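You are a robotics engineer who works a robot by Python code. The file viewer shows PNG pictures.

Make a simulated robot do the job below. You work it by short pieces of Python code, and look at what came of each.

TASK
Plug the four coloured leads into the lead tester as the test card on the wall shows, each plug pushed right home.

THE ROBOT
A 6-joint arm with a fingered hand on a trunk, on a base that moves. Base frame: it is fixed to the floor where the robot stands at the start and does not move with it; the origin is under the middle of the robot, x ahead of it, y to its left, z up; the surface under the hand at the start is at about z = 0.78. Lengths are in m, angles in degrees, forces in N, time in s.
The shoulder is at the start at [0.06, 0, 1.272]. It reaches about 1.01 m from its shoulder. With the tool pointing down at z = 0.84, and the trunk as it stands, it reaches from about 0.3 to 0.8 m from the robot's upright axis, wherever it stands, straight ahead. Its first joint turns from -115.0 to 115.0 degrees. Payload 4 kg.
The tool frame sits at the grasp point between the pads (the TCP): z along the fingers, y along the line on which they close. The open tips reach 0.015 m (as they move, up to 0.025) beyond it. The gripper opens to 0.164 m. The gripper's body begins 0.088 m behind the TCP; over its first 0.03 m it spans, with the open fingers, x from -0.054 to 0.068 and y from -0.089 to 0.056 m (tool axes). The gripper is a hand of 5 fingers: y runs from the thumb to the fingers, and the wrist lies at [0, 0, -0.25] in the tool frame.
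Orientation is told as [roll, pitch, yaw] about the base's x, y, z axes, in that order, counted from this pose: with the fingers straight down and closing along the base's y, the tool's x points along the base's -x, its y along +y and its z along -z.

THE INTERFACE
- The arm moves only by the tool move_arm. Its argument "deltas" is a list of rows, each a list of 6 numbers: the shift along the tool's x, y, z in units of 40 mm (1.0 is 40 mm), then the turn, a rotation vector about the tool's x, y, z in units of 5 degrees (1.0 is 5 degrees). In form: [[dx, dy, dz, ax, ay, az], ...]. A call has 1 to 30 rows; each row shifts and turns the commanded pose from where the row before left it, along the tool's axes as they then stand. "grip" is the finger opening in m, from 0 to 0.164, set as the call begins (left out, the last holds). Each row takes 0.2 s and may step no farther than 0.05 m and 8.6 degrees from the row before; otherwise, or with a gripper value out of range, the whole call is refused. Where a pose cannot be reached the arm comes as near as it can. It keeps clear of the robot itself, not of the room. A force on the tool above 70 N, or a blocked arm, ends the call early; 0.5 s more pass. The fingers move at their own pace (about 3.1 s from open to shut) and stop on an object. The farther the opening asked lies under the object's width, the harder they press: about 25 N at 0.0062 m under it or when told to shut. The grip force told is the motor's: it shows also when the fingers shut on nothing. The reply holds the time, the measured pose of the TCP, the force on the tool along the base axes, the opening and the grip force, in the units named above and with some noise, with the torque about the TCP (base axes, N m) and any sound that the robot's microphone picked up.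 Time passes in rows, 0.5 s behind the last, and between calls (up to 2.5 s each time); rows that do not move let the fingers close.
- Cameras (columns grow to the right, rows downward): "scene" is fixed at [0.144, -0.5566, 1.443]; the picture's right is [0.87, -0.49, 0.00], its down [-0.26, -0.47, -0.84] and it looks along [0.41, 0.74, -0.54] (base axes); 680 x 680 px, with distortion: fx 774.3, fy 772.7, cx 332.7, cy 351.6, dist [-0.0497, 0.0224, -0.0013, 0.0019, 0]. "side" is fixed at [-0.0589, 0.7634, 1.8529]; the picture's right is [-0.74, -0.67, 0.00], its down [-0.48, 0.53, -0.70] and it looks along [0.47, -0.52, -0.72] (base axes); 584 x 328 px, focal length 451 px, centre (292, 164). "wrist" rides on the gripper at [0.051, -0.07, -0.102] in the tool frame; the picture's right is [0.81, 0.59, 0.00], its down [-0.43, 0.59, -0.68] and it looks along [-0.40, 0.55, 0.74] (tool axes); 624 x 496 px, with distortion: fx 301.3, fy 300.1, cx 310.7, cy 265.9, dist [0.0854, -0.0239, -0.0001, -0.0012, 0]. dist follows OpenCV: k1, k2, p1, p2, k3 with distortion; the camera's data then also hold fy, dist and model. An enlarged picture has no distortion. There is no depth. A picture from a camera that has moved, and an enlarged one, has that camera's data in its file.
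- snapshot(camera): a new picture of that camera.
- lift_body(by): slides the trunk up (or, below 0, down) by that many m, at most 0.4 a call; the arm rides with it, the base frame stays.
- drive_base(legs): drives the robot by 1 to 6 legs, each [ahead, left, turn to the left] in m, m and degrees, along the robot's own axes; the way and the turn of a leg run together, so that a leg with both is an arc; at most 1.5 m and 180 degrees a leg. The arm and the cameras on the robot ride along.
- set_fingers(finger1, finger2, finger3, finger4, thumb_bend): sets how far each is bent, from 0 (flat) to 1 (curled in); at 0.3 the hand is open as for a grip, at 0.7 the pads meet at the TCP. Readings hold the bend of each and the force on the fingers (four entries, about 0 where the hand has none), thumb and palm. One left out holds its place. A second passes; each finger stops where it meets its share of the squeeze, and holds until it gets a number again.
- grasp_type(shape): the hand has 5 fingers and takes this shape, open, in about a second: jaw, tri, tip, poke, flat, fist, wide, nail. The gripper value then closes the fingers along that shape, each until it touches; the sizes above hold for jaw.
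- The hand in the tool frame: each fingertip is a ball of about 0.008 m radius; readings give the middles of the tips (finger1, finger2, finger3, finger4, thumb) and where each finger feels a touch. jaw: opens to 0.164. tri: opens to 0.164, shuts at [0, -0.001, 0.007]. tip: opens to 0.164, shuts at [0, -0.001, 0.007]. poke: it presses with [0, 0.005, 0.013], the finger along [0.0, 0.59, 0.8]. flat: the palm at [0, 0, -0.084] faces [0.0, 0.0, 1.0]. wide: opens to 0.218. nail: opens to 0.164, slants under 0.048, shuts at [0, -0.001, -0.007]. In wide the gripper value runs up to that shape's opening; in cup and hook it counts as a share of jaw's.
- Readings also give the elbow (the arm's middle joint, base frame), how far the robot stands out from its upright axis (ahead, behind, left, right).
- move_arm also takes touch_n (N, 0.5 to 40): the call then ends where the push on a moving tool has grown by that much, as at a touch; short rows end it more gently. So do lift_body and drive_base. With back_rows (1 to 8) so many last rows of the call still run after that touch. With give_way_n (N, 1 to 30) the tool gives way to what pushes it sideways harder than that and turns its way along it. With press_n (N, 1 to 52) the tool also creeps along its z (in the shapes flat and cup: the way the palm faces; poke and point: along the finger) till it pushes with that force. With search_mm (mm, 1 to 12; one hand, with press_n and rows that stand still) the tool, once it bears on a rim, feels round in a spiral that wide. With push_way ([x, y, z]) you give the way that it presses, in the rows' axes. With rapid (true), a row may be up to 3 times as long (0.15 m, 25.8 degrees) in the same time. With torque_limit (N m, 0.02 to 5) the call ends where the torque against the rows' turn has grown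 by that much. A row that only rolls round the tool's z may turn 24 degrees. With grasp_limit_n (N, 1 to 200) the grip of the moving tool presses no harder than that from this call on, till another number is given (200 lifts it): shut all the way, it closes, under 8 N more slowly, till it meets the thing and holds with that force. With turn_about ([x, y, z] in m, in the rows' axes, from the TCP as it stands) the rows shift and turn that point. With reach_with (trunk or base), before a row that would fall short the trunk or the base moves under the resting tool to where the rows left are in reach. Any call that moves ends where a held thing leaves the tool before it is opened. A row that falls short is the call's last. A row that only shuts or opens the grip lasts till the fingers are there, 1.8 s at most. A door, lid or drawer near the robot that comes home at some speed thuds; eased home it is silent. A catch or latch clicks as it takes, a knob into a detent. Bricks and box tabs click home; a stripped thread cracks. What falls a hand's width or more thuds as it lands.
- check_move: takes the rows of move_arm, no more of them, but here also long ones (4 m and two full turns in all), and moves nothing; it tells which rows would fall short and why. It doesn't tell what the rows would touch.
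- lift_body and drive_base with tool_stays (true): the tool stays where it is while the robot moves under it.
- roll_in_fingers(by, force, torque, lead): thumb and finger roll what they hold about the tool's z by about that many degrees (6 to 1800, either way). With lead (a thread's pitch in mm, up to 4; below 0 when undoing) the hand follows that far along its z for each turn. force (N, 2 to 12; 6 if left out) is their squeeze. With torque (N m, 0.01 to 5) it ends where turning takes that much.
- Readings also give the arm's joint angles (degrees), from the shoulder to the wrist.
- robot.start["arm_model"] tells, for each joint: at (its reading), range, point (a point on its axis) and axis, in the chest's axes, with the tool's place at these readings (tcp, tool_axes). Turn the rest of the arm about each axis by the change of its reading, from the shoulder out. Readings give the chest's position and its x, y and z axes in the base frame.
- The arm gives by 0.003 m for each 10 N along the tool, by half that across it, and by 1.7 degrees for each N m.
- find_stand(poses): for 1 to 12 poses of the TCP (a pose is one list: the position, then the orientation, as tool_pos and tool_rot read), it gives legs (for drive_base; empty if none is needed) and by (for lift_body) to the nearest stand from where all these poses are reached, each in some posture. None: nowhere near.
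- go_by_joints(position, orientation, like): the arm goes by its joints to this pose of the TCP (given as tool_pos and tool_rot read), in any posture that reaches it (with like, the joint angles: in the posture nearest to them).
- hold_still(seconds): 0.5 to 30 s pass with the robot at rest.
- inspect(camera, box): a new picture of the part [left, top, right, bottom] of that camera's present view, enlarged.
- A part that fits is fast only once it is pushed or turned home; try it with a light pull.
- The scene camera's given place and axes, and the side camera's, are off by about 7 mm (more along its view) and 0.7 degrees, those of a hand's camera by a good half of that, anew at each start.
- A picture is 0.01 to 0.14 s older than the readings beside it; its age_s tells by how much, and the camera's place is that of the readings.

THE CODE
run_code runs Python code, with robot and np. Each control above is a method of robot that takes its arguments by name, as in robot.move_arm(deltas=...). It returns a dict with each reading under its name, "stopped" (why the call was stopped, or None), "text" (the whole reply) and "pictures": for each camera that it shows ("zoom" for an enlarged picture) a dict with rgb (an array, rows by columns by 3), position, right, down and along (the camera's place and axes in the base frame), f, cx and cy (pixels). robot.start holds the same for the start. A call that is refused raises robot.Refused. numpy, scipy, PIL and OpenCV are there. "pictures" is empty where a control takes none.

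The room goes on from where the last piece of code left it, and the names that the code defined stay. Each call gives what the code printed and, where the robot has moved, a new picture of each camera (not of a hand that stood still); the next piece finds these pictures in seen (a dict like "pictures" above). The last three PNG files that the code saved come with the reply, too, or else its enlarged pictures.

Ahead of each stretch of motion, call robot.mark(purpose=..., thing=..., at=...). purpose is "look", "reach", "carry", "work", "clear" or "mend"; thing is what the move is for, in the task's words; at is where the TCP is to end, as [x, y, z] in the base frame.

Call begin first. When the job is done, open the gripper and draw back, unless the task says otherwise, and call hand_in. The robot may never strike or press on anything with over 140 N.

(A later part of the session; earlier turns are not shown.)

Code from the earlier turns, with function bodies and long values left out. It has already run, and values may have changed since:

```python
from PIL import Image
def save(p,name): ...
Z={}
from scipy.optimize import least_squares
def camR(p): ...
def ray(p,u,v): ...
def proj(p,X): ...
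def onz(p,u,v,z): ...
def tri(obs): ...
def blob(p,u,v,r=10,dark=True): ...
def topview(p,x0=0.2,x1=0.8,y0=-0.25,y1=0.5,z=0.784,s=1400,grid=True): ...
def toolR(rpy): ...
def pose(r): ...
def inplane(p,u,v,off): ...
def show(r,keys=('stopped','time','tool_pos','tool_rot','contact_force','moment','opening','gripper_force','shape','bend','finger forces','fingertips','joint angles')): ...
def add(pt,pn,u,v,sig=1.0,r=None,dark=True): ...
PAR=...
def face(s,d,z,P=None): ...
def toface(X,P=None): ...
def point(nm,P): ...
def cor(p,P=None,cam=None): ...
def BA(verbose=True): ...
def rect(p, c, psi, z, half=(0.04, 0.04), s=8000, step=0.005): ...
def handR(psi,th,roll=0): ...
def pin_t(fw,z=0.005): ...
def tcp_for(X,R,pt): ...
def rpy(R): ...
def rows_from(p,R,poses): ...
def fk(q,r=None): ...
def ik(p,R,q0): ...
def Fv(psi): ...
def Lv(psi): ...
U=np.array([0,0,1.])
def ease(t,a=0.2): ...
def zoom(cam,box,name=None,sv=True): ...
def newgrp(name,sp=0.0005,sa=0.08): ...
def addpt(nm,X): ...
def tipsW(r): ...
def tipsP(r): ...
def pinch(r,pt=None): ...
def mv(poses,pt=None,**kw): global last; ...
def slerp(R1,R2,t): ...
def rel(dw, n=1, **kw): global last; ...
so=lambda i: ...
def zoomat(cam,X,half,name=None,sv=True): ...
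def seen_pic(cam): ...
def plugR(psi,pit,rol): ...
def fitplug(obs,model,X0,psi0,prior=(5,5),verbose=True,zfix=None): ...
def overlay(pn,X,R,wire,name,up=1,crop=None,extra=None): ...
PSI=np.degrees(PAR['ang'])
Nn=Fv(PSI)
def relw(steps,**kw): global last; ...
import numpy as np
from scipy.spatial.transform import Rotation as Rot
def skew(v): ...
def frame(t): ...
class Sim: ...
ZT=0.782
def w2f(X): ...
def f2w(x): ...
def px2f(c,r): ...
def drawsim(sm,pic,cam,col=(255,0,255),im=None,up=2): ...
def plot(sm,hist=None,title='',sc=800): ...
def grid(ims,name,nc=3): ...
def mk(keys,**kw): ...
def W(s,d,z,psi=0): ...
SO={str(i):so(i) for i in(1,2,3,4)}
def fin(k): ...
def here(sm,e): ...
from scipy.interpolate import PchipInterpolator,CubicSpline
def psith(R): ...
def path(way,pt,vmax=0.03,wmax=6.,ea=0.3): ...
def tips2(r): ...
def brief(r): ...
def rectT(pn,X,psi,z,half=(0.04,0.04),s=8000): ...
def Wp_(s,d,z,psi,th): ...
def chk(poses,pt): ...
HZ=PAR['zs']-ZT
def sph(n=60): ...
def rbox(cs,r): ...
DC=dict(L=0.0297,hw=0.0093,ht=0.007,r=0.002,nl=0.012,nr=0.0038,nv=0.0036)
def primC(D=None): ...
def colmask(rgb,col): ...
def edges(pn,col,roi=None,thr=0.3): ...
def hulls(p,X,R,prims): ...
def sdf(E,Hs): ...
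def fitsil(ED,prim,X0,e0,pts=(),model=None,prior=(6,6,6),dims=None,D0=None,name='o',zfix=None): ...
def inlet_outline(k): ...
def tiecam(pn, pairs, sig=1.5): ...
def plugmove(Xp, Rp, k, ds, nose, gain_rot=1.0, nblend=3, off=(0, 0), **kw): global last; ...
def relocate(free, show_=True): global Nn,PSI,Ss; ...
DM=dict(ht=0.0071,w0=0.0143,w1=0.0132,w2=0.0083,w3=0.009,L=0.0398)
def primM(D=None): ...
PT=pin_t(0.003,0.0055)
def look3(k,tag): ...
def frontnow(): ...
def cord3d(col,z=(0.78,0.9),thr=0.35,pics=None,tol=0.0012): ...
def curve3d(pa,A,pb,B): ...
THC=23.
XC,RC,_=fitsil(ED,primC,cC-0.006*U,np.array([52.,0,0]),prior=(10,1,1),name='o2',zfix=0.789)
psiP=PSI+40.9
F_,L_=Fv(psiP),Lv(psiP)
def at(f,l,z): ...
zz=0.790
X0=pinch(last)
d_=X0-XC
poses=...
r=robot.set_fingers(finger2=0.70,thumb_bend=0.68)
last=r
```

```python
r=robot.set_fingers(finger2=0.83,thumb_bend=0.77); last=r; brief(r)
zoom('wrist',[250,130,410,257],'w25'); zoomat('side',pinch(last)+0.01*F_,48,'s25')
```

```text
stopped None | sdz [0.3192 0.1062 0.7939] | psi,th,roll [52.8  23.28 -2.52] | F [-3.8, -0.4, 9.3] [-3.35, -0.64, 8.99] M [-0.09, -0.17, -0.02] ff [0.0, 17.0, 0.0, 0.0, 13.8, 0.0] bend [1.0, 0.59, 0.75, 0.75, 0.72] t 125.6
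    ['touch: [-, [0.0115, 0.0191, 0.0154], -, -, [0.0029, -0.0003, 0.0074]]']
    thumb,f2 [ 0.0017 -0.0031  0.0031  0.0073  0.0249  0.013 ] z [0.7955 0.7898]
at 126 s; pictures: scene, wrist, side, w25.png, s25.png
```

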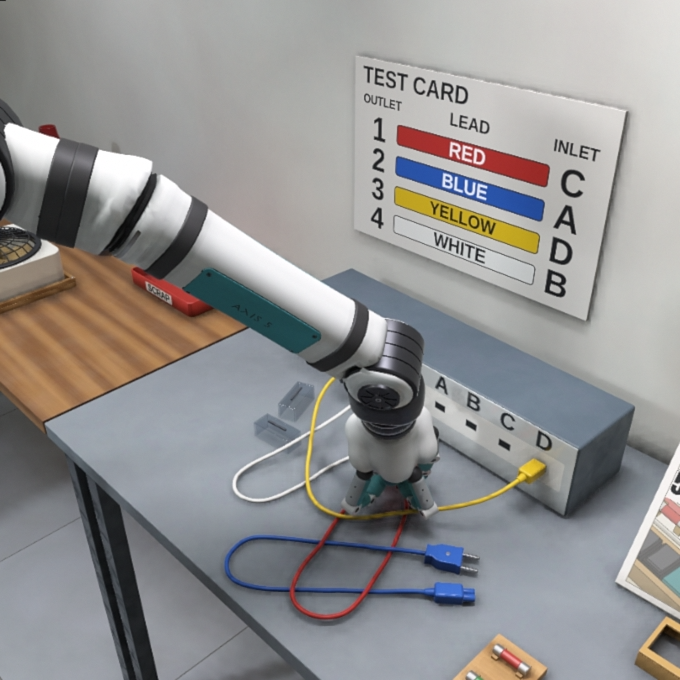

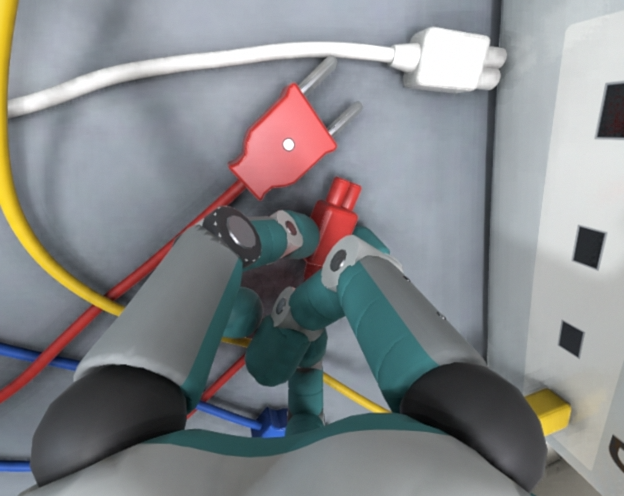

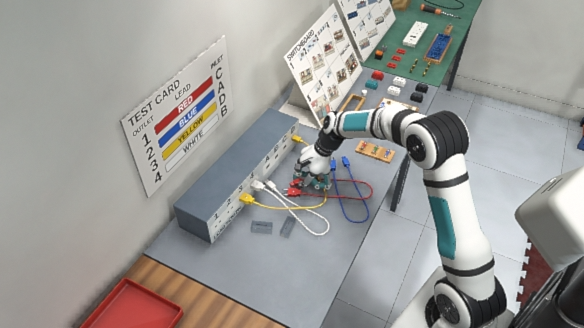

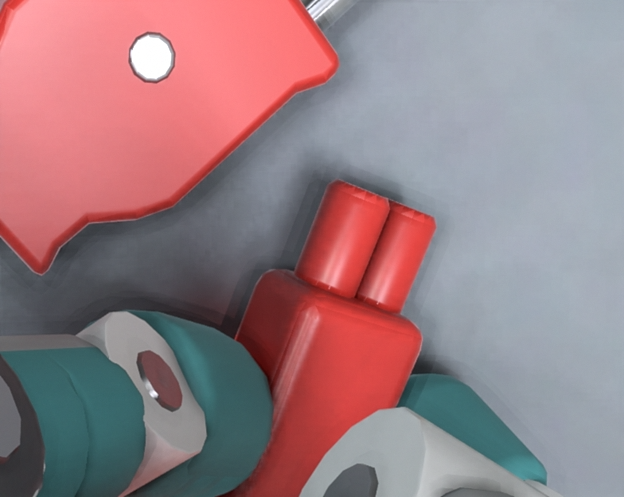

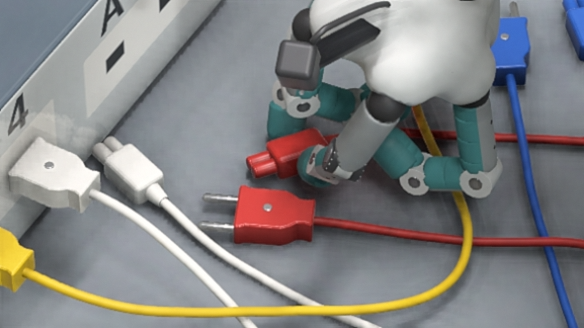

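```python
robot.mark(purpose='carry',thing='red lead, connector to inlet C',at=[float(x) for x in tcp_for(face(SO['C'],0.022,PAR['zs']),handR(PSI,THC),PT)])
r=relw([0.004*U,0.007*U-0.001*F_,0.008*U-0.003*F_,0.005*U-0.003*F_])
zoom('wrist',[250,130,410,257],'w26'); zoomat('side',pinch(last)+0.01*F_,48,'s26')
p_,R_=pose(last)
ED={'w26':edges('w26','R',roi=(225,150,470,420)),'s26':edges('s26','R',roi=(200,110,350,190))}
Xp,Rp,_=fitsil(ED,primC,pinch(last)+0.021*F_-0.007*L_,np.array([psiP+10,0,15]),prior=(10,10,15),name='o1')
print(np.degrees(np.arctan2(Rp[1,0],Rp[0,0]))-psith(R_)[0]); print([(Rp.T@(T-Xp)) for T in tipsW(last)[[4,1]]])
```

```text
stopped None | sdz [0.3245 0.1096 0.812 ] | psi,th,roll [52.82 23.18 -2.19] | F [-0.4, -0.2, -0.1] None M [0.04, -0.03, 0.01] ff [0.1, 10.8, 0.1, 0.0, 10.8, 0.0] bend [1.0, 0.59, 0.75, 0.75, 0.73] t 126.8
    ['touch: [-, [0.0117, 0.018, 0.0126], -, -, [0.0036, 0.0009, 0.0072]]']
    thumb,f2 [ 0.0011 -0.0017  0.0022  0.0053  0.0251  0.0135] z [0.8142 0.8065]
front sdz [0.3168 0.0907 0.8091] psi-PSI,pitch,roll [50.54  1.42 13.09]  {'w26': (220, 1.1), 's26': (55, 0.95)}
9.921755999973705
[array([-0.0205,  0.0131,  0.0028]), array([-0.0172, -0.0161,  0.0016])]
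at 127 s; pictures: scene, wrist, side, w26.png, s26.png, o1.png
```

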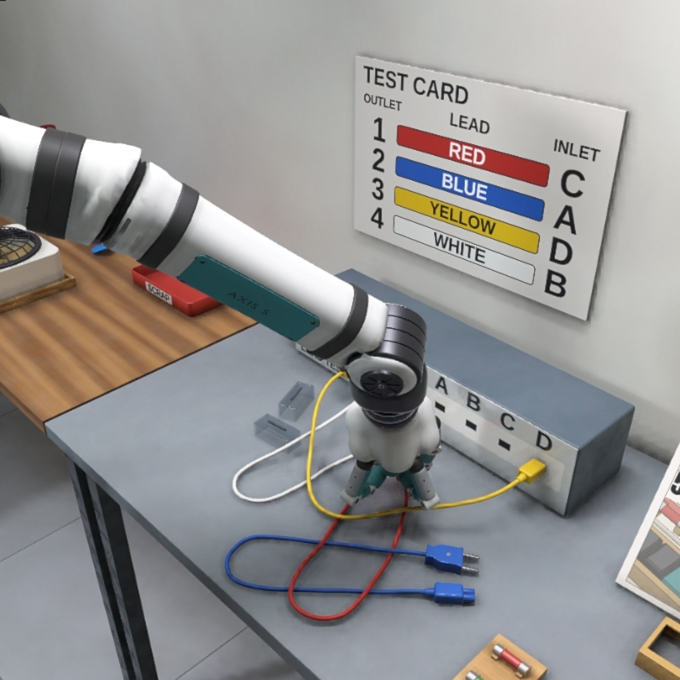

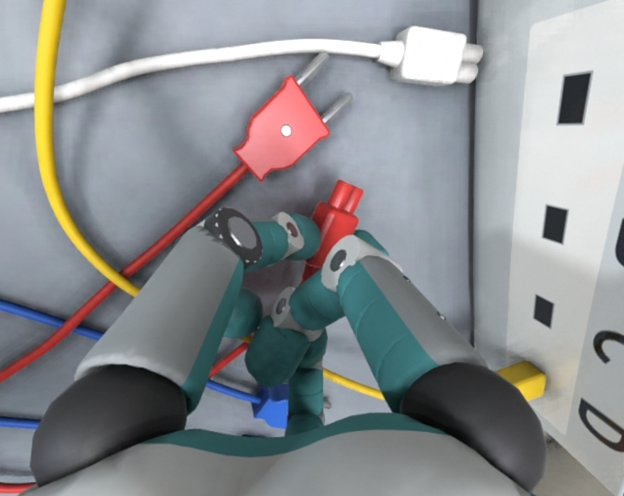

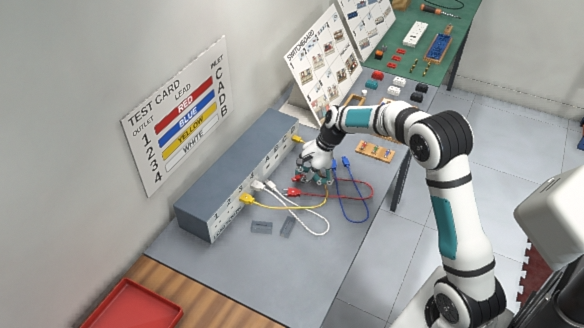

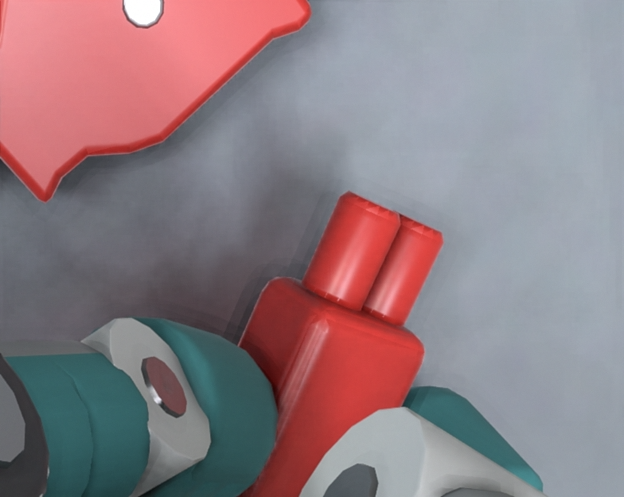

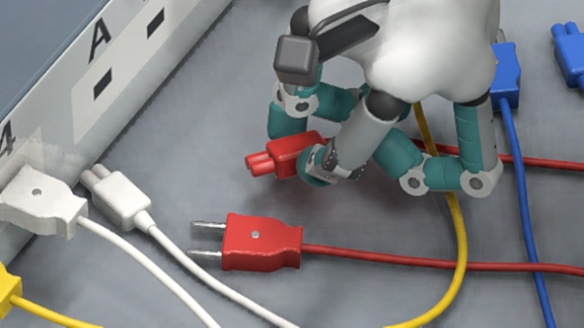

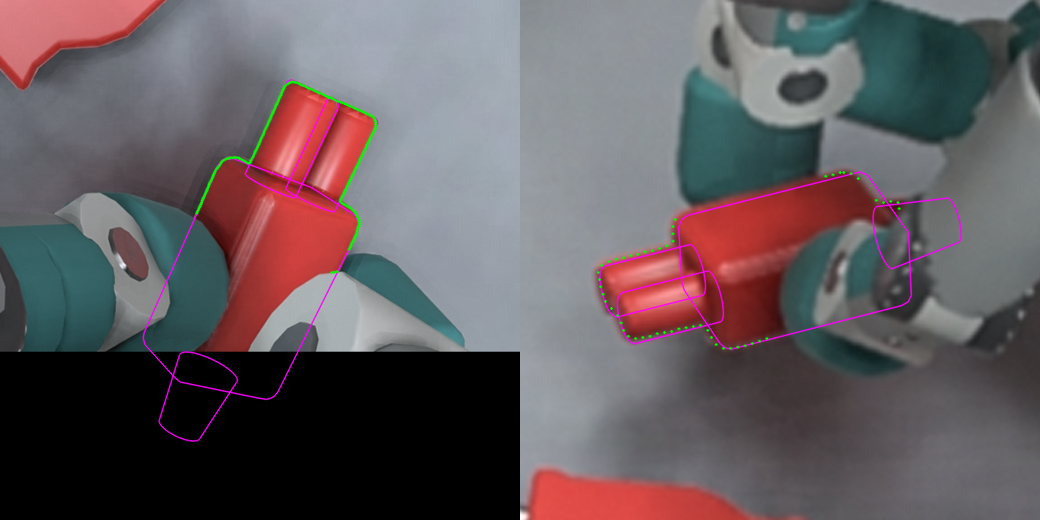

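```python
PF=R_.T@(Xp-p_); PFR=R_.T@Rp
def plugpath(way,vmax=0.022,wmax=6.,ea=0.3):
    # way: (s,d,z above table,psi-PSI[,pitch,roll]) of the held plug; returns (front point, hand axes)
    p,R=pose(last); X0=p+R@PF; e=Rot.from_matrix(R@PFR).as_euler('ZYX',degrees=True)
    K=np.array([np.r_[X0,e[0],-e[1],e[2]]]+[np.r_[face(w[0],w[1],ZT+w[2]),PSI+w[3],(w[4:] if len(w)>4 else (0,0))] for w in way])
    cost=lambda D:np.maximum(np.linalg.norm(D[:,:3],axis=1)/vmax,np.linalg.norm(D[:,3:],axis=1)/wmax)
    t=np.r_[0,np.cumsum(cost(np.diff(K,axis=0))+1e-6)]; f=PchipInterpolator(t,K,axis=0); tt=np.linspace(0,t[-1],500); D=f(tt)
    L=np.r_[0,np.cumsum(cost(np.diff(D,axis=0))+1e-9)]; N=min(30,max(2,int(np.ceil(L[-1]/(1-ea)))))
    return [(q[:3],plugR(*q[3:])@PFR.T) for q in f(np.interp(ease(np.arange(1,N+1)/N,ea)*L[-1],L,tt))]
def rad(phi,r,z): return np.array([r*np.cos(np.radians(phi)),r*np.sin(np.radians(phi)),z])
KEY=dict(f1pip=(rad(-18,0.0336,-0.043),0.012),f1base=(rad(-18,0.045,-0.092),0.013),thpip=(rad(-90,0.045,-0.046),0.012),thpip_open=(rad(-90,0.056,-0.047),0.012),thbase=(rad(-90,0.045,-0.092),0.013),f2pip=(rad(54,0.056,-0.047),0.012),cam=(np.array([0.053,-0.074,-0.108]),0.018),f3dip=(rad(126,0.0445,-0.026),0.0095),f3pip=(rad(126,0.07,-0.049),0.012),f4dip=(rad(198,0.0445,-0.026),0.0095),f4pip=(rad(198,0.07,-0.049),0.012))
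def clearance(X,Q,pt):
    p=tcp_for(X,Q,pt)
    for k,(v,rr) in KEY.items():
        f=toface(p+Q@v); dist=np.hypot(max(f[1],0),max(f[2]-0.888,0)); print('   %-10s s %.3f d %.3f z %.3f  gap to tester %.3f'%(k,f[0],f[1],f[2]-ZT,dist-rr))
Q=plugR(PSI,0,0)@PFR.T; print(psith(Q)); clearance(face(SO['C'],0,PAR['zs']),Q,PF)
way=[(0.345,0.09,0.042,34,1,9),(0.39,0.065,0.055,8,0,2),(SO['C'],0.023,HZ,0)]
poses=plugpath(way,vmax=0.018); print(len(poses)); chk(poses,PF)
```

```text
(np.float64(1.9737799074020599), np.float64(24.08405983194601), np.float64(-15.328529845239494))
   f1pip      s 0.378 d 0.007 z 0.111  gap to tester -0.003
   f1base     s 0.363 d 0.014 z 0.158  gap to tester 0.041
   thpip      s 0.335 d 0.019 z 0.094  gap to tester 0.007
   thpip_open s 0.325 d 0.014 z 0.094  gap to tester 0.002
   thbase     s 0.321 d 0.036 z 0.135  gap to tester 0.033
   f2pip      s 0.426 d 0.033 z 0.122  gap to tester 0.024
   cam        s 0.309 d -0.015 z 0.169  gap to tester 0.045
   f3dip      s 0.404 d 0.069 z 0.075  gap to tester 0.060
   f3pip      s 0.410 d 0.099 z 0.091  gap to tester 0.087
   f4dip      s 0.354 d 0.060 z 0.061  gap to tester 0.051
   f4pip      s 0.332 d 0.085 z 0.070  gap to tester 0.073
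14
every row is in reach | joints min [ 11.  22.  -0.  94. -16.  27.  15.] max [ 21.  29.   0. 105.  29.  48. 103.]
at 127 s; pictures: scene, wrist, side
```

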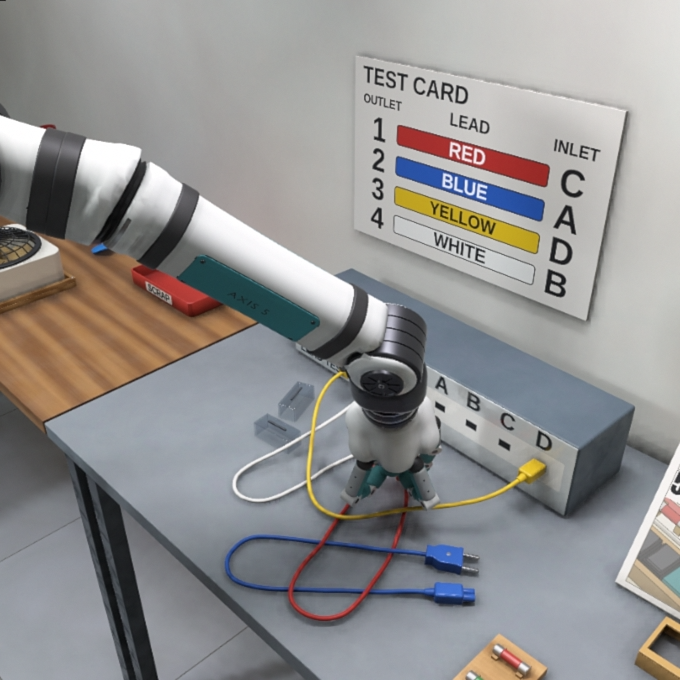

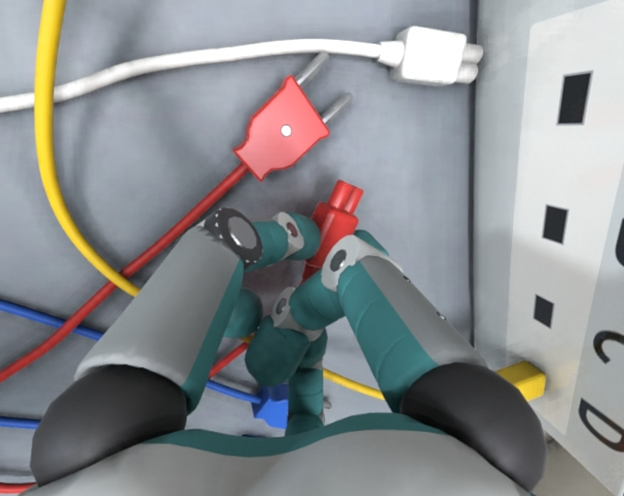

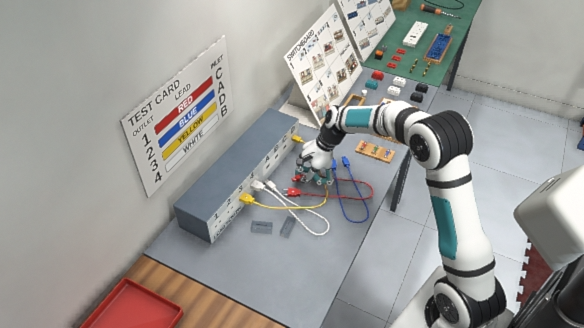

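```python
r=mv(poses,PF); brief(r)
def look3(k,tag,box=(280,100,450,235)):
    X=face(SO[k],0.02,PAR['zs'])
    zoom('wrist',box,'w'+tag); zoomat('scene',X,56,'c'+tag); zoomat('side',X,48,'s'+tag)
look3('C','27',(285,125,445,252))
```

```text
stopped None | pinch [ 0.6637 -0.0208  0.838 ] want [ 0.6629 -0.0209  0.8369] | psi,th,roll [  2.27  24.34 -15.49] | F [-0.1, -0.6, 0.3] None ff [0.1, 10.9, 0.0, 0.0, 10.8, 0.0] t 129.9
    ['touch: [-, [0.0108, 0.0182, 0.0121], -, -, [0.0026, 0.0009, 0.0067]]', "joints allow a turn about the tool's z of: [70.0, -270.0]"]
stopped None | sdz [0.3912 0.0401 0.839 ] | psi,th,roll [  2.27  24.34 -15.49] | F [-0.1, -0.6, 0.3] None M [0.01, 0.0, -0.02] ff [0.1, 10.9, 0.0, 0.0, 10.8, 0.0] bend [1.0, 0.59, 0.75, 0.75, 0.73] t 129.9
    ['touch: [-, [0.0108, 0.0182, 0.0121], -, -, [0.0026, 0.0009, 0.0067]]']
    thumb,f2 [ 0.0011 -0.0017  0.0022  0.0053  0.0251  0.0135] z [0.8406 0.8395]
at 130 s; pictures: scene, wrist, side, w27.png, c27.png, s27.png
```

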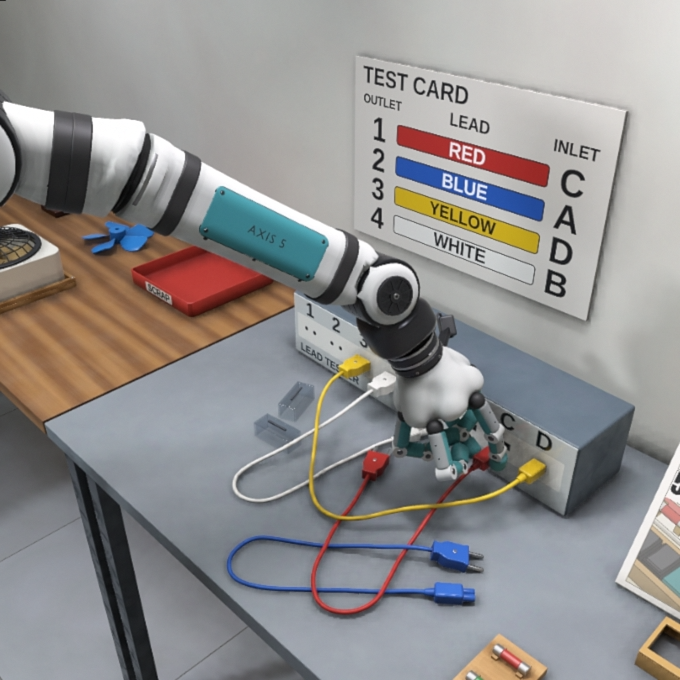

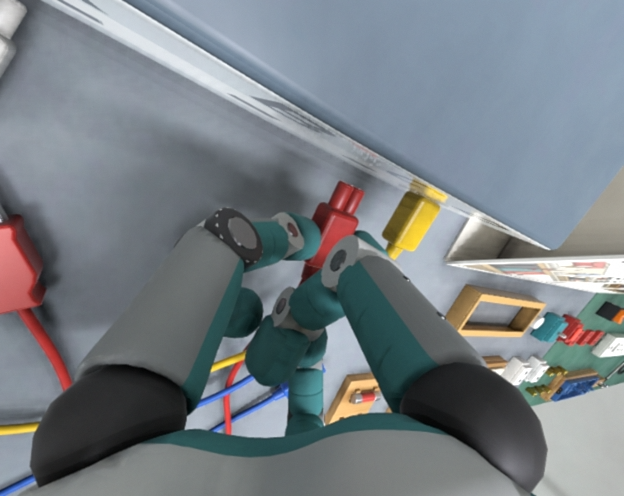

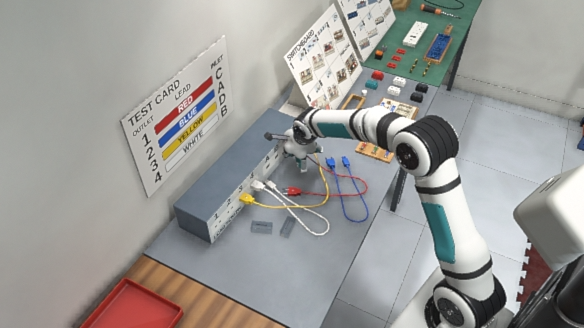

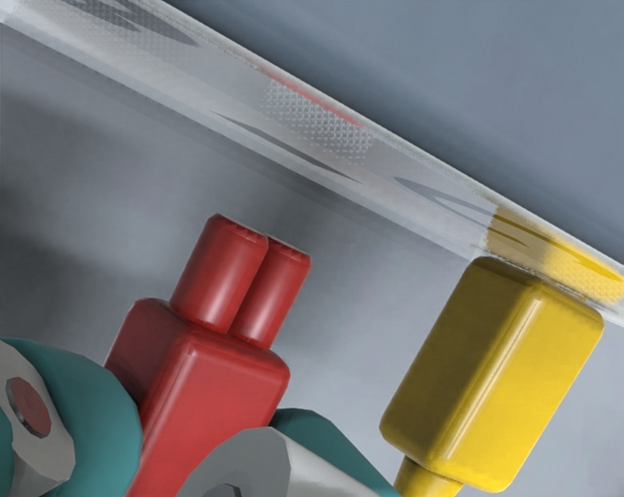

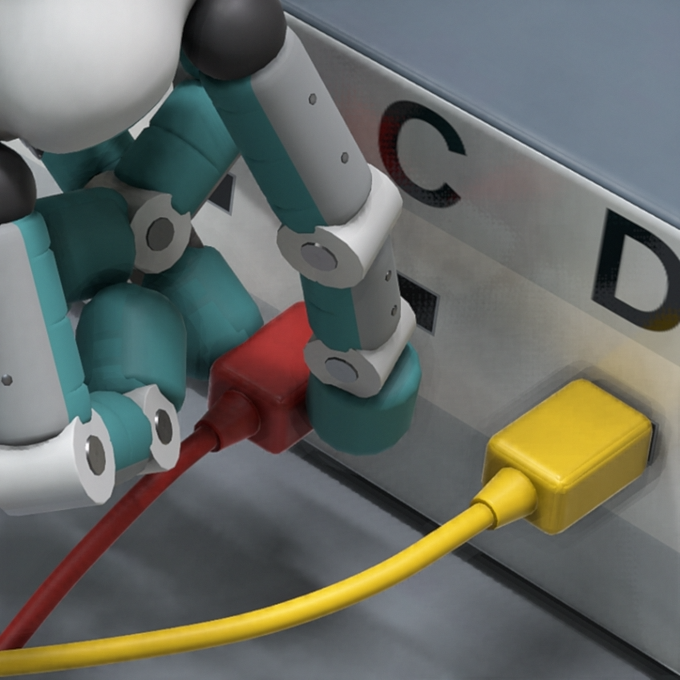

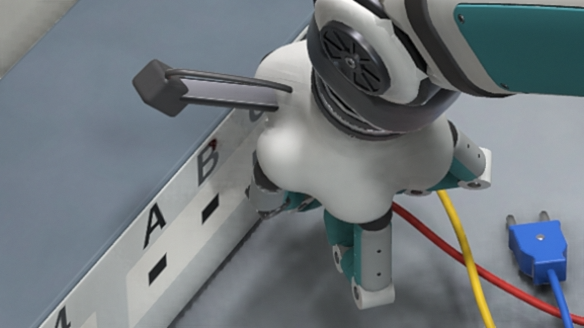

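```python
print(proj(cor(Z['w27']),inlet_outline('C')),proj(cor(Z['c27']),inlet_outline('C')))
tiecam('w27',[(inlet_outline('C').mean(0),((211+361)/2,(111+183)/2))])
p_,R_=pose(last)
ED={'w27':edges('w27','Y',roi=(375,262,620,495)),'c27':edges('c27','Y',roi=(480,370,665,540))}
ED['w27']=ED['w27'][ED['w27'][:,1]>262+(ED['w27'][:,0]-480)*0.45]
_=fitsil(ED,primC,point('D',PAR),np.array([PSI,0,0]),name='o2')
ED={'w27':edges('w27','R',roi=(95,205,320,440)),'c27':edges('c27','R',roi=(205,295,315,460))}
Xp,Rp,_=fitsil(ED,primC,p_+R_@PF,np.array([PSI,0,0]),name='o1')
print('nose',toface(Xp+Rp@np.array([0.0125,0,0])),'want',SO['C'],PAR['zs'],'| from grip',frontnow())
```

```text
[[224.4059 106.8801]
 [273.0874 124.9285]
 [375.3819 179.2057]
 [324.6305 159.5419]] [[364.9135 293.3082]
 [370.2638 254.796 ]
 [437.2247 294.0501]
 [431.4283 332.7713]]
tie w27 [ 1.27 -0.24 -0.28] [-0.03 -0.11 -0.03] res [ 0.5 -0.1]
front sdz [0.4531 0.0001 0.8371] psi-PSI,pitch,roll [-1.16  1.22 -2.32]  {'w27': (228, 1.0), 'c27': (180, 0.92)}
front sdz [0.4027 0.0226 0.8384] psi-PSI,pitch,roll [0.71 1.98 2.08]  {'w27': (230, 0.92), 'c27': (86, 1.16)}
nose [0.4026 0.0101 0.8388] want 0.40133244202129137 0.8369046812312178 | from grip [0.4014 0.0222 0.838 ]
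at 130 s; pictures: o2.png, o1.png
```

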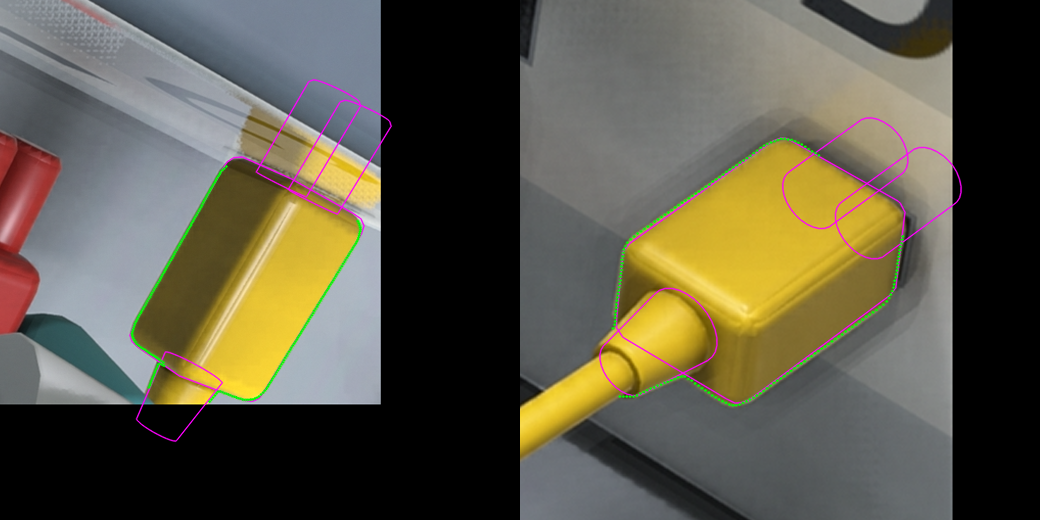

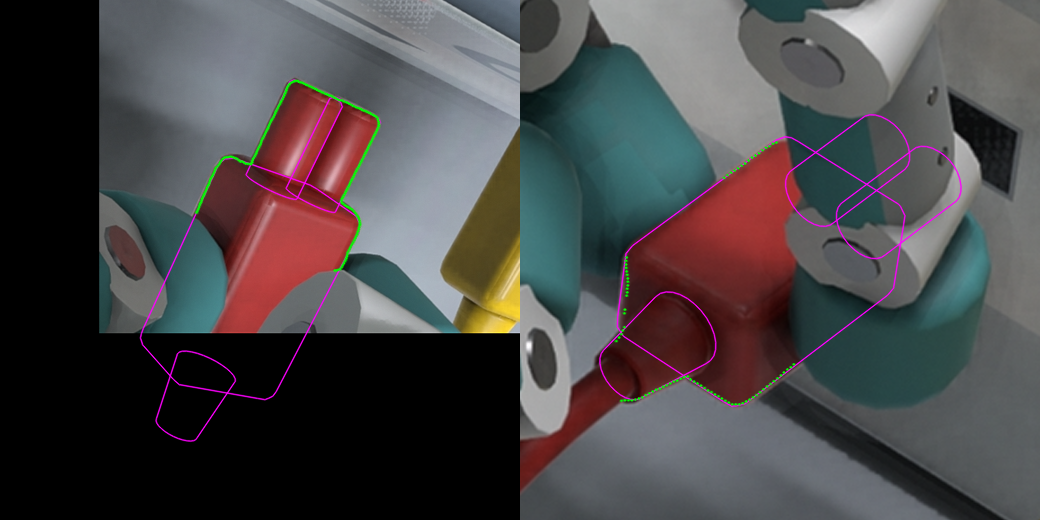

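```python
PF=R_.T@(Xp-p_); PFR=R_.T@Rp
robot.mark(purpose='work',thing='red lead, connector into inlet C',at=[float(x) for x in pose(last)[0]+0.02*Nn])
r=plugmove(Xp,Rp,'C',[0.021,0.019,0.017]+list(np.arange(0.015,-0.0005,-0.0015)),0.0125,gain_rot=0.7,touch_n=8)
look3('C','28',(285,125,445,252))
```

```text
stopped stopped in row 14: the force on the tool changed by as much as was asked; the commanded pose now lies on the row's line, as far along as the tool got | sdz [0.3892 0.0235 0.8363] | psi,th,roll [  2.05  22.52 -17.39] | F [-1.7, -0.9, 0.5] None M [-0.01, -0.02, -0.02] ff [0.1, 9.7, 0.0, 0.0, 9.8, 0.0] bend [1.0, 0.58, 0.75, 0.75, 0.74] t 133.4
    ['touch: [-, [0.007, 0.0209, 0.011], -, -, [0.0023, 0.003, 0.0071]]']
    thumb,f2 [ 0.0001 -0.0003  0.0007  0.0004  0.0273  0.0126] z [0.8394 0.8373]
    front if no slip [0.401  0.0062 0.8354]
at 134 s; pictures: scene, wrist, side, w28.png, c28.png, s28.png
```

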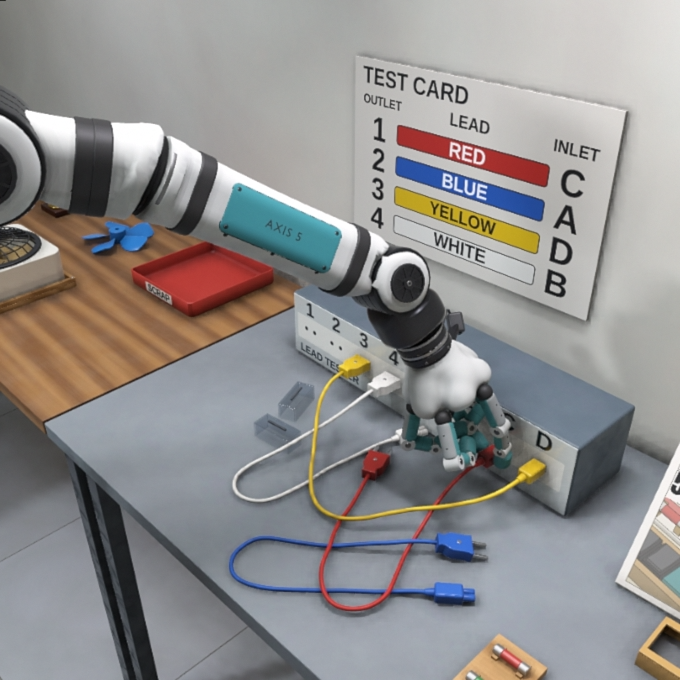

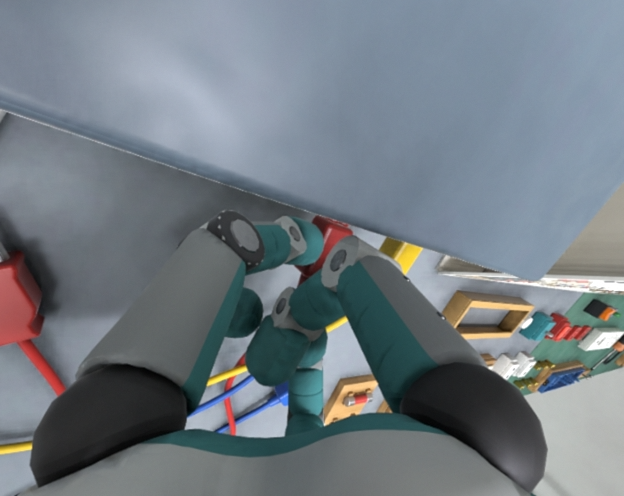

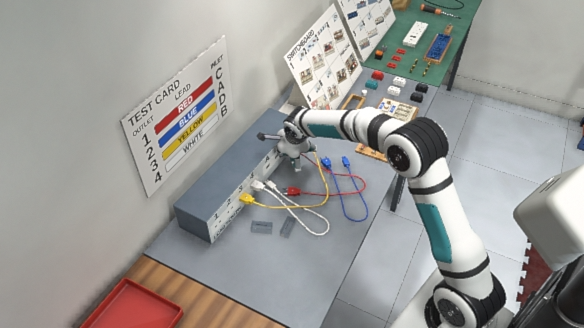

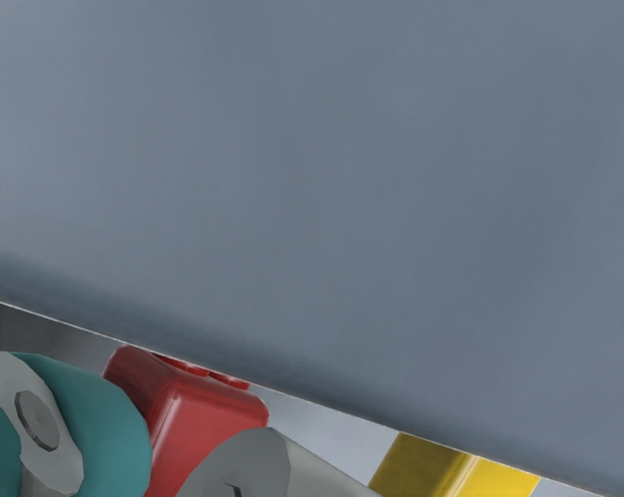

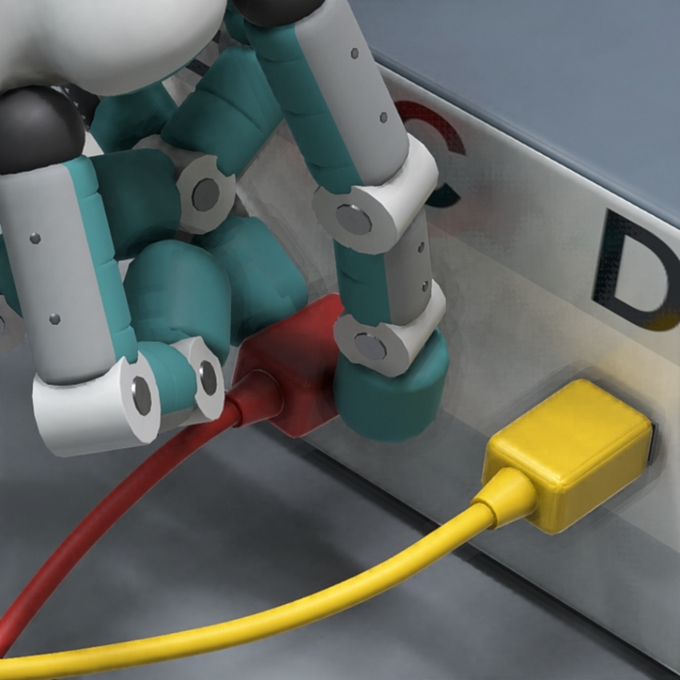

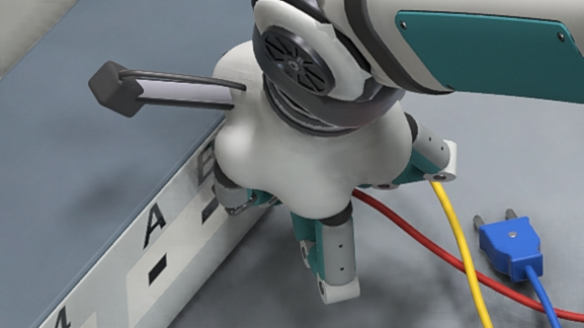

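```python
p_,R_=pose(last); Z['w28']['grp']='t_w27'
ED={'w28':edges('w28','R',roi=(95,340,290,470)),'c28':edges('c28','R',roi=(228,288,345,445))}
ED['w28']=ED['w28'][ED['w28'][:,1]>352+(ED['w28'][:,0]-125)*0.36]
Xq,Rq,_=fitsil(ED,primC,face(SO['C'],0.011,PAR['zs']),np.array([PSI,0,0]),name='o1')
print('nose',toface(Xq+Rq@np.array([0.0125,0,0])),'want',SO['C'],PAR['zs'],'| from grip',frontnow())
print([(Rq.T@(T-Xq)) for T in tipsW(last)[[4,1]]])
```

```text
front sdz [0.4027 0.0106 0.834 ] psi-PSI,pitch,roll [-5.38  1.11 10.41]  {'w28': (29, 1.78), 'c28': (105, 0.9)}
nose [ 0.4039 -0.0018  0.8342] want 0.40133244202129137 0.8369046812312178 | from grip [0.401  0.0062 0.8354]
[array([-0.0184,  0.0147,  0.0032]), array([-0.0161, -0.0151,  0.0064])]
at 134 s; pictures: o1.png
```

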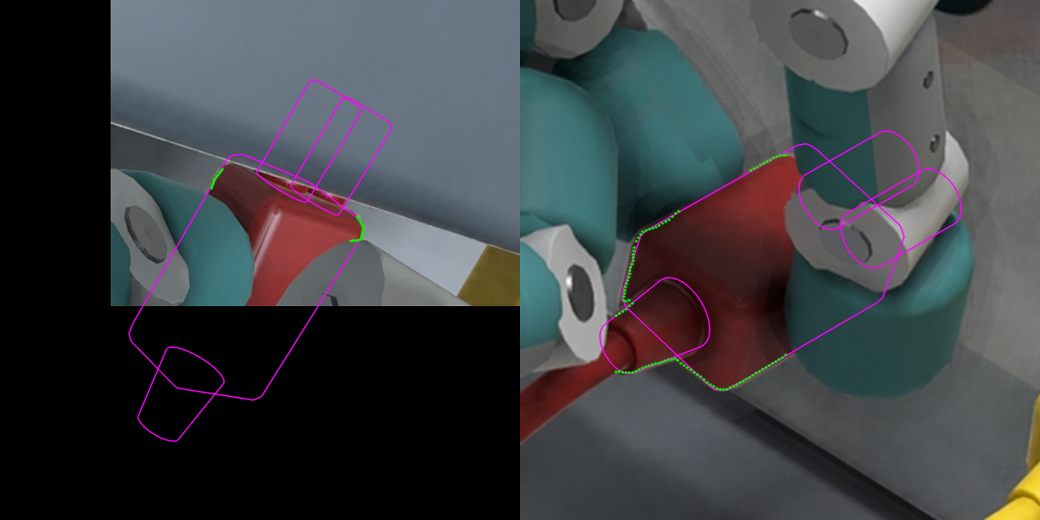

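```python
robot.mark(purpose='mend',thing='red lead, connector: line up with inlet C again',at=[float(x) for x in pose(last)[0]-0.009*Nn])
r=relw([-0.003*Nn,-0.004*Nn+0.0005*U,-0.003*Nn+0.001*U]); print(frontnow())
look3('C','29',(285,125,445,252))
```

```text
stopped None | sdz [0.3865 0.0339 0.8391] | psi,th,roll [  2.05  22.52 -17.39] | F [0.7, 0.5, -0.7] None M [0.01, -0.03, 0.03] ff [0.0, 8.3, 0.0, 0.0, 8.2, 0.0] bend [1.0, 0.59, 0.75, 0.75, 0.74] t 134.9
    ['touch: [-, [0.0053, 0.0221, 0.0107], -, -, [0.0026, 0.0042, 0.0058]]']
    thumb,f2 [ 0.0001 -0.0003  0.0007 -0.0009  0.0281  0.0123] z [0.8422 0.8401]
[0.3982 0.0165 0.8382]
at 135 s; pictures: scene, wrist, side, w29.png, c29.png, s29.png
```

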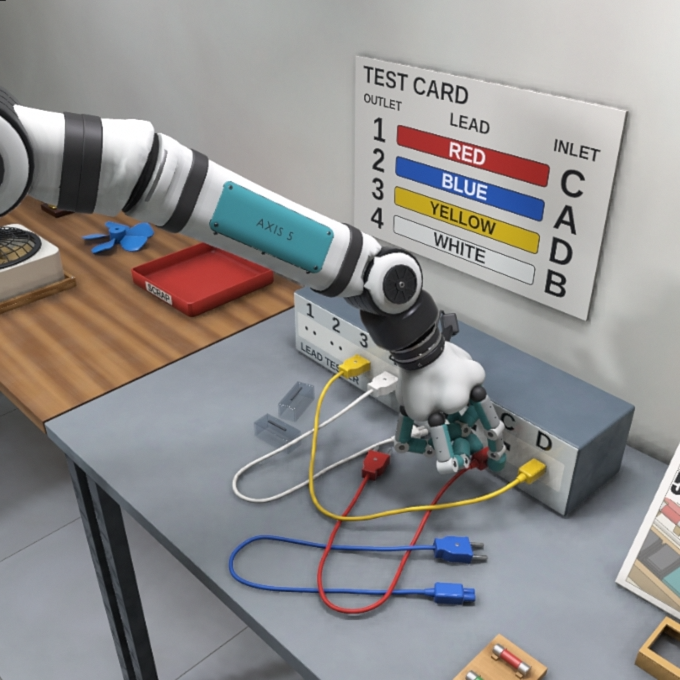

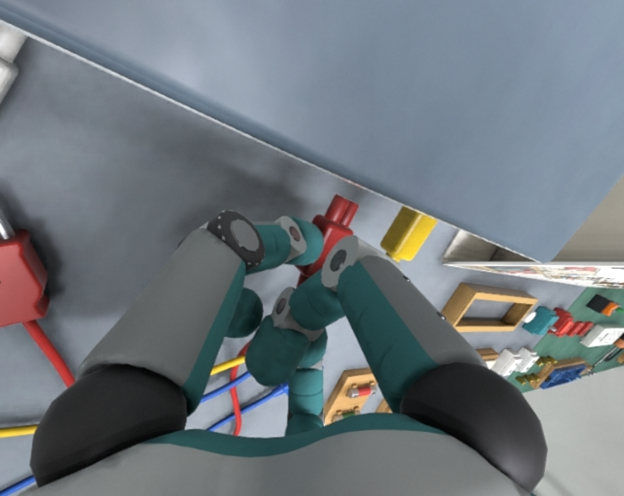

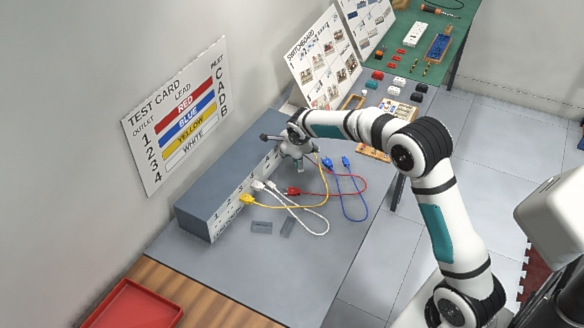

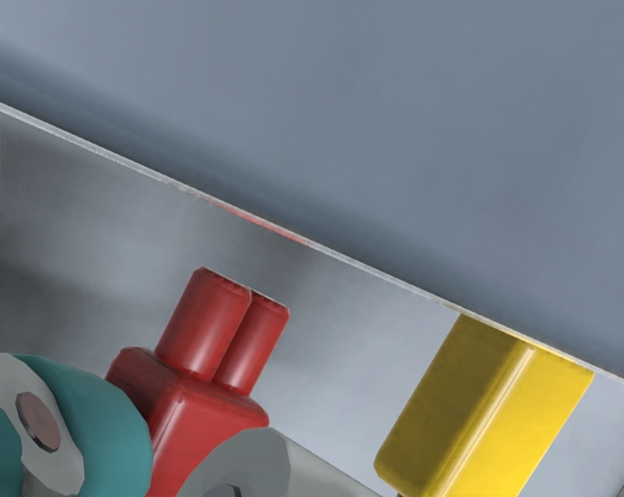

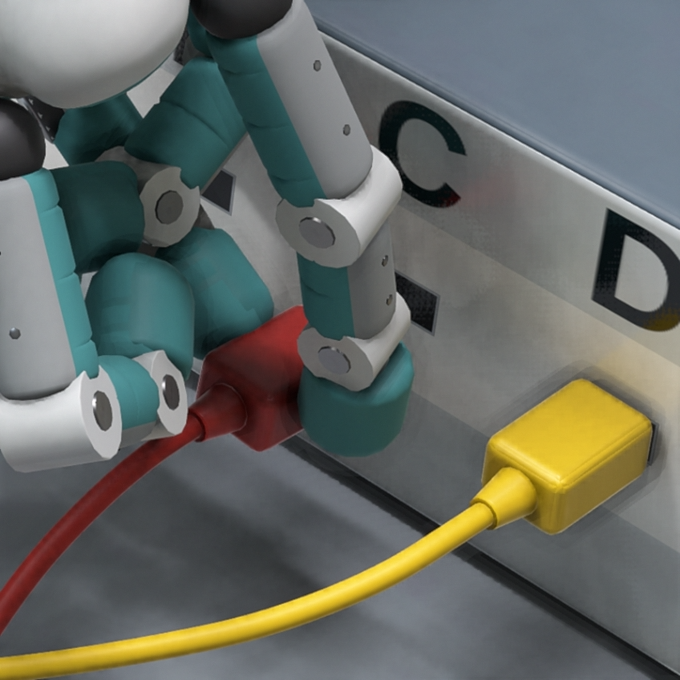

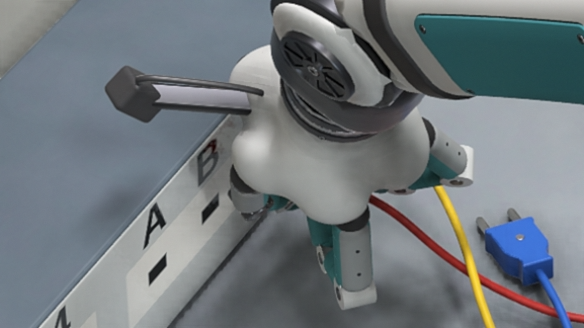

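```python
p_,R_=pose(last)
# tie the hand camera's picture to the seated yellow connector
EY=edges('w29','Y',roi=(365,300,600,495)); EY=EY[EY[:,1]>322+(EY[:,0]-460)*0.47]
XY,RY=face(0.4531,0.0001,0.8371),plugR(PSI-1.16,1.22,-2.32)
def tiesil(pn,E,X,R,prims):
    g='t_'+pn; Z[pn]['grp']=g
    def f(x):
        P=dict(PAR); P.update({'%s_%d'%(g,j):x[j] for j in range(6)}); return np.r_[sdf(E,hulls(cor(Z[pn],P),X,R,prims))/4,x[:3]/0.0008,x[3:]/np.radians(0.15)]
    r=least_squares(f,np.zeros(6),x_scale=1e-3,loss='soft_l1'); PAR.update({'%s_%d'%(g,j):r.x[j] for j in range(6)}); print('tie',(r.x[:3]*1000).round(2),np.degrees(r.x[3:]).round(2),np.std(r.fun[:-6]*4))
tiesil('w29',EY,XY,RY,primC())
ED={'w29':edges('w29','R',roi=(95,255,300,430)),'c29':edges('c29','R',roi=(195,300,310,458))}
Xp,Rp,_=fitsil(ED,primC,face(0.400,0.021,0.837),np.array([PSI-4,0,10]),name='o1')
print('nose',toface(Xp+Rp@np.array([0.0125,0,0])),'want',SO['C'],PAR['zs'],'| from grip',frontnow())
print([(Rp.T@(T-Xp)) for T in tipsW(last)[[4,1]]])
PF=R_.T@(Xp-p_); PFR=R_.T@Rp; Q=plugR(PSI,0,0)@PFR.T; print(psith(Q)); clearance(face(SO['C'],0.004,PAR['zs']),Q,PF)
```

```text
tie [ 1.29  0.06 -0.83] [-1.85 -0.41 -0.04] 11.021112281158414
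front sdz [0.4018 0.0172 0.8361] psi-PSI,pitch,roll [-2.52 -1.1   5.93]  {'w29': (171, 1.59), 'c29': (51, 3.02)}
nose [0.4024 0.0047 0.8358] want 0.40133244202129137 0.8369046812312178 | from grip [0.3982 0.0165 0.8382]
[array([-0.0218,  0.017 ,  0.004 ]), array([-0.0223, -0.0137,  0.0051])]
(np.float64(3.924543552290954), np.float64(24.554530173345217), np.float64(-23.11337321822696))
   f1pip      s 0.366 d 0.011 z 0.108  gap to tester -0.001
   f1base     s 0.345 d 0.018 z 0.154  gap to tester 0.038
   thpip      s 0.326 d 0.024 z 0.087  gap to tester 0.012
   thpip_open s 0.316 d 0.020 z 0.085  gap to tester 0.008
   thbase     s 0.307 d 0.041 z 0.125  gap to tester 0.032
   f2pip      s 0.413 d 0.034 z 0.126  gap to tester 0.028
   cam        s 0.288 d -0.010 z 0.157  gap to tester 0.033
   f3dip      s 0.399 d 0.072 z 0.078  gap to tester 0.063
   f3pip      s 0.403 d 0.102 z 0.095  gap to tester 0.090
   f4dip      s 0.351 d 0.065 z 0.057  gap to tester 0.056
   f4pip      s 0.328 d 0.091 z 0.063  gap to tester 0.079
at 135 s; pictures: o1.png
```

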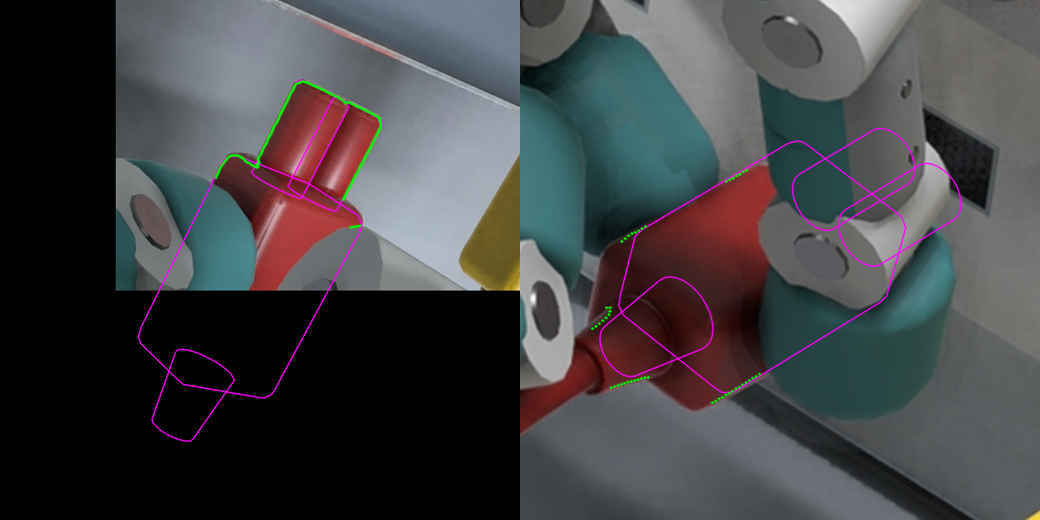

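```python
import inspect as _i
print(DC,DM,KEY)
look3('C','30')
```

```text
{'L': np.float64(0.029642306067641296), 'hw': np.float64(0.009143681362611136), 'ht': np.float64(0.006854325400921621), 'r': 0.002, 'nl': np.float64(0.01248410459260149), 'nr': np.float64(0.003751927751930411), 'nv': np.float64(0.0036417930067783647)} {'ht': np.float64(0.007323128222119701), 'w0': np.float64(0.01426029209926276), 'w1': np.float64(0.013060683603518121), 'w2': 0.0083, 'w3': np.float64(0.009036032392451708), 'L': np.float64(0.03942869218974103)} {'f1pip': (array([ 0.032 , -0.0104, -0.043 ]), 0.012), 'f1base': (array([ 0.0428, -0.0139, -0.092 ]), 0.013), 'thpip': (array([ 0.   , -0.045, -0.046]), 0.012), 'thpip_open': (array([ 0.   , -0.056, -0.047]), 0.012), 'thbase': (array([ 0.   , -0.045, -0.092]), 0.013), 'f2pip': (array([ 0.0329,  0.0453, -0.047 ]), 0.012), 'cam': (array([ 0.053, -0.074, -0.108]), 0.018), 'f3dip': (array([-0.0262,  0.036 , -0.026 ]), 0.0095), 'f3pip': (array([-0.0411,  0.0566, -0.049 ]), 0.012), 'f4dip': (array([-0.0423, -0.0138, -0.026 ]), 0.0095), 'f4pip': (array([-0.0666, -0.0216, -0.049 ]), 0.012)}
at 135 s; pictures: w30.png, c30.png, s30.png
```

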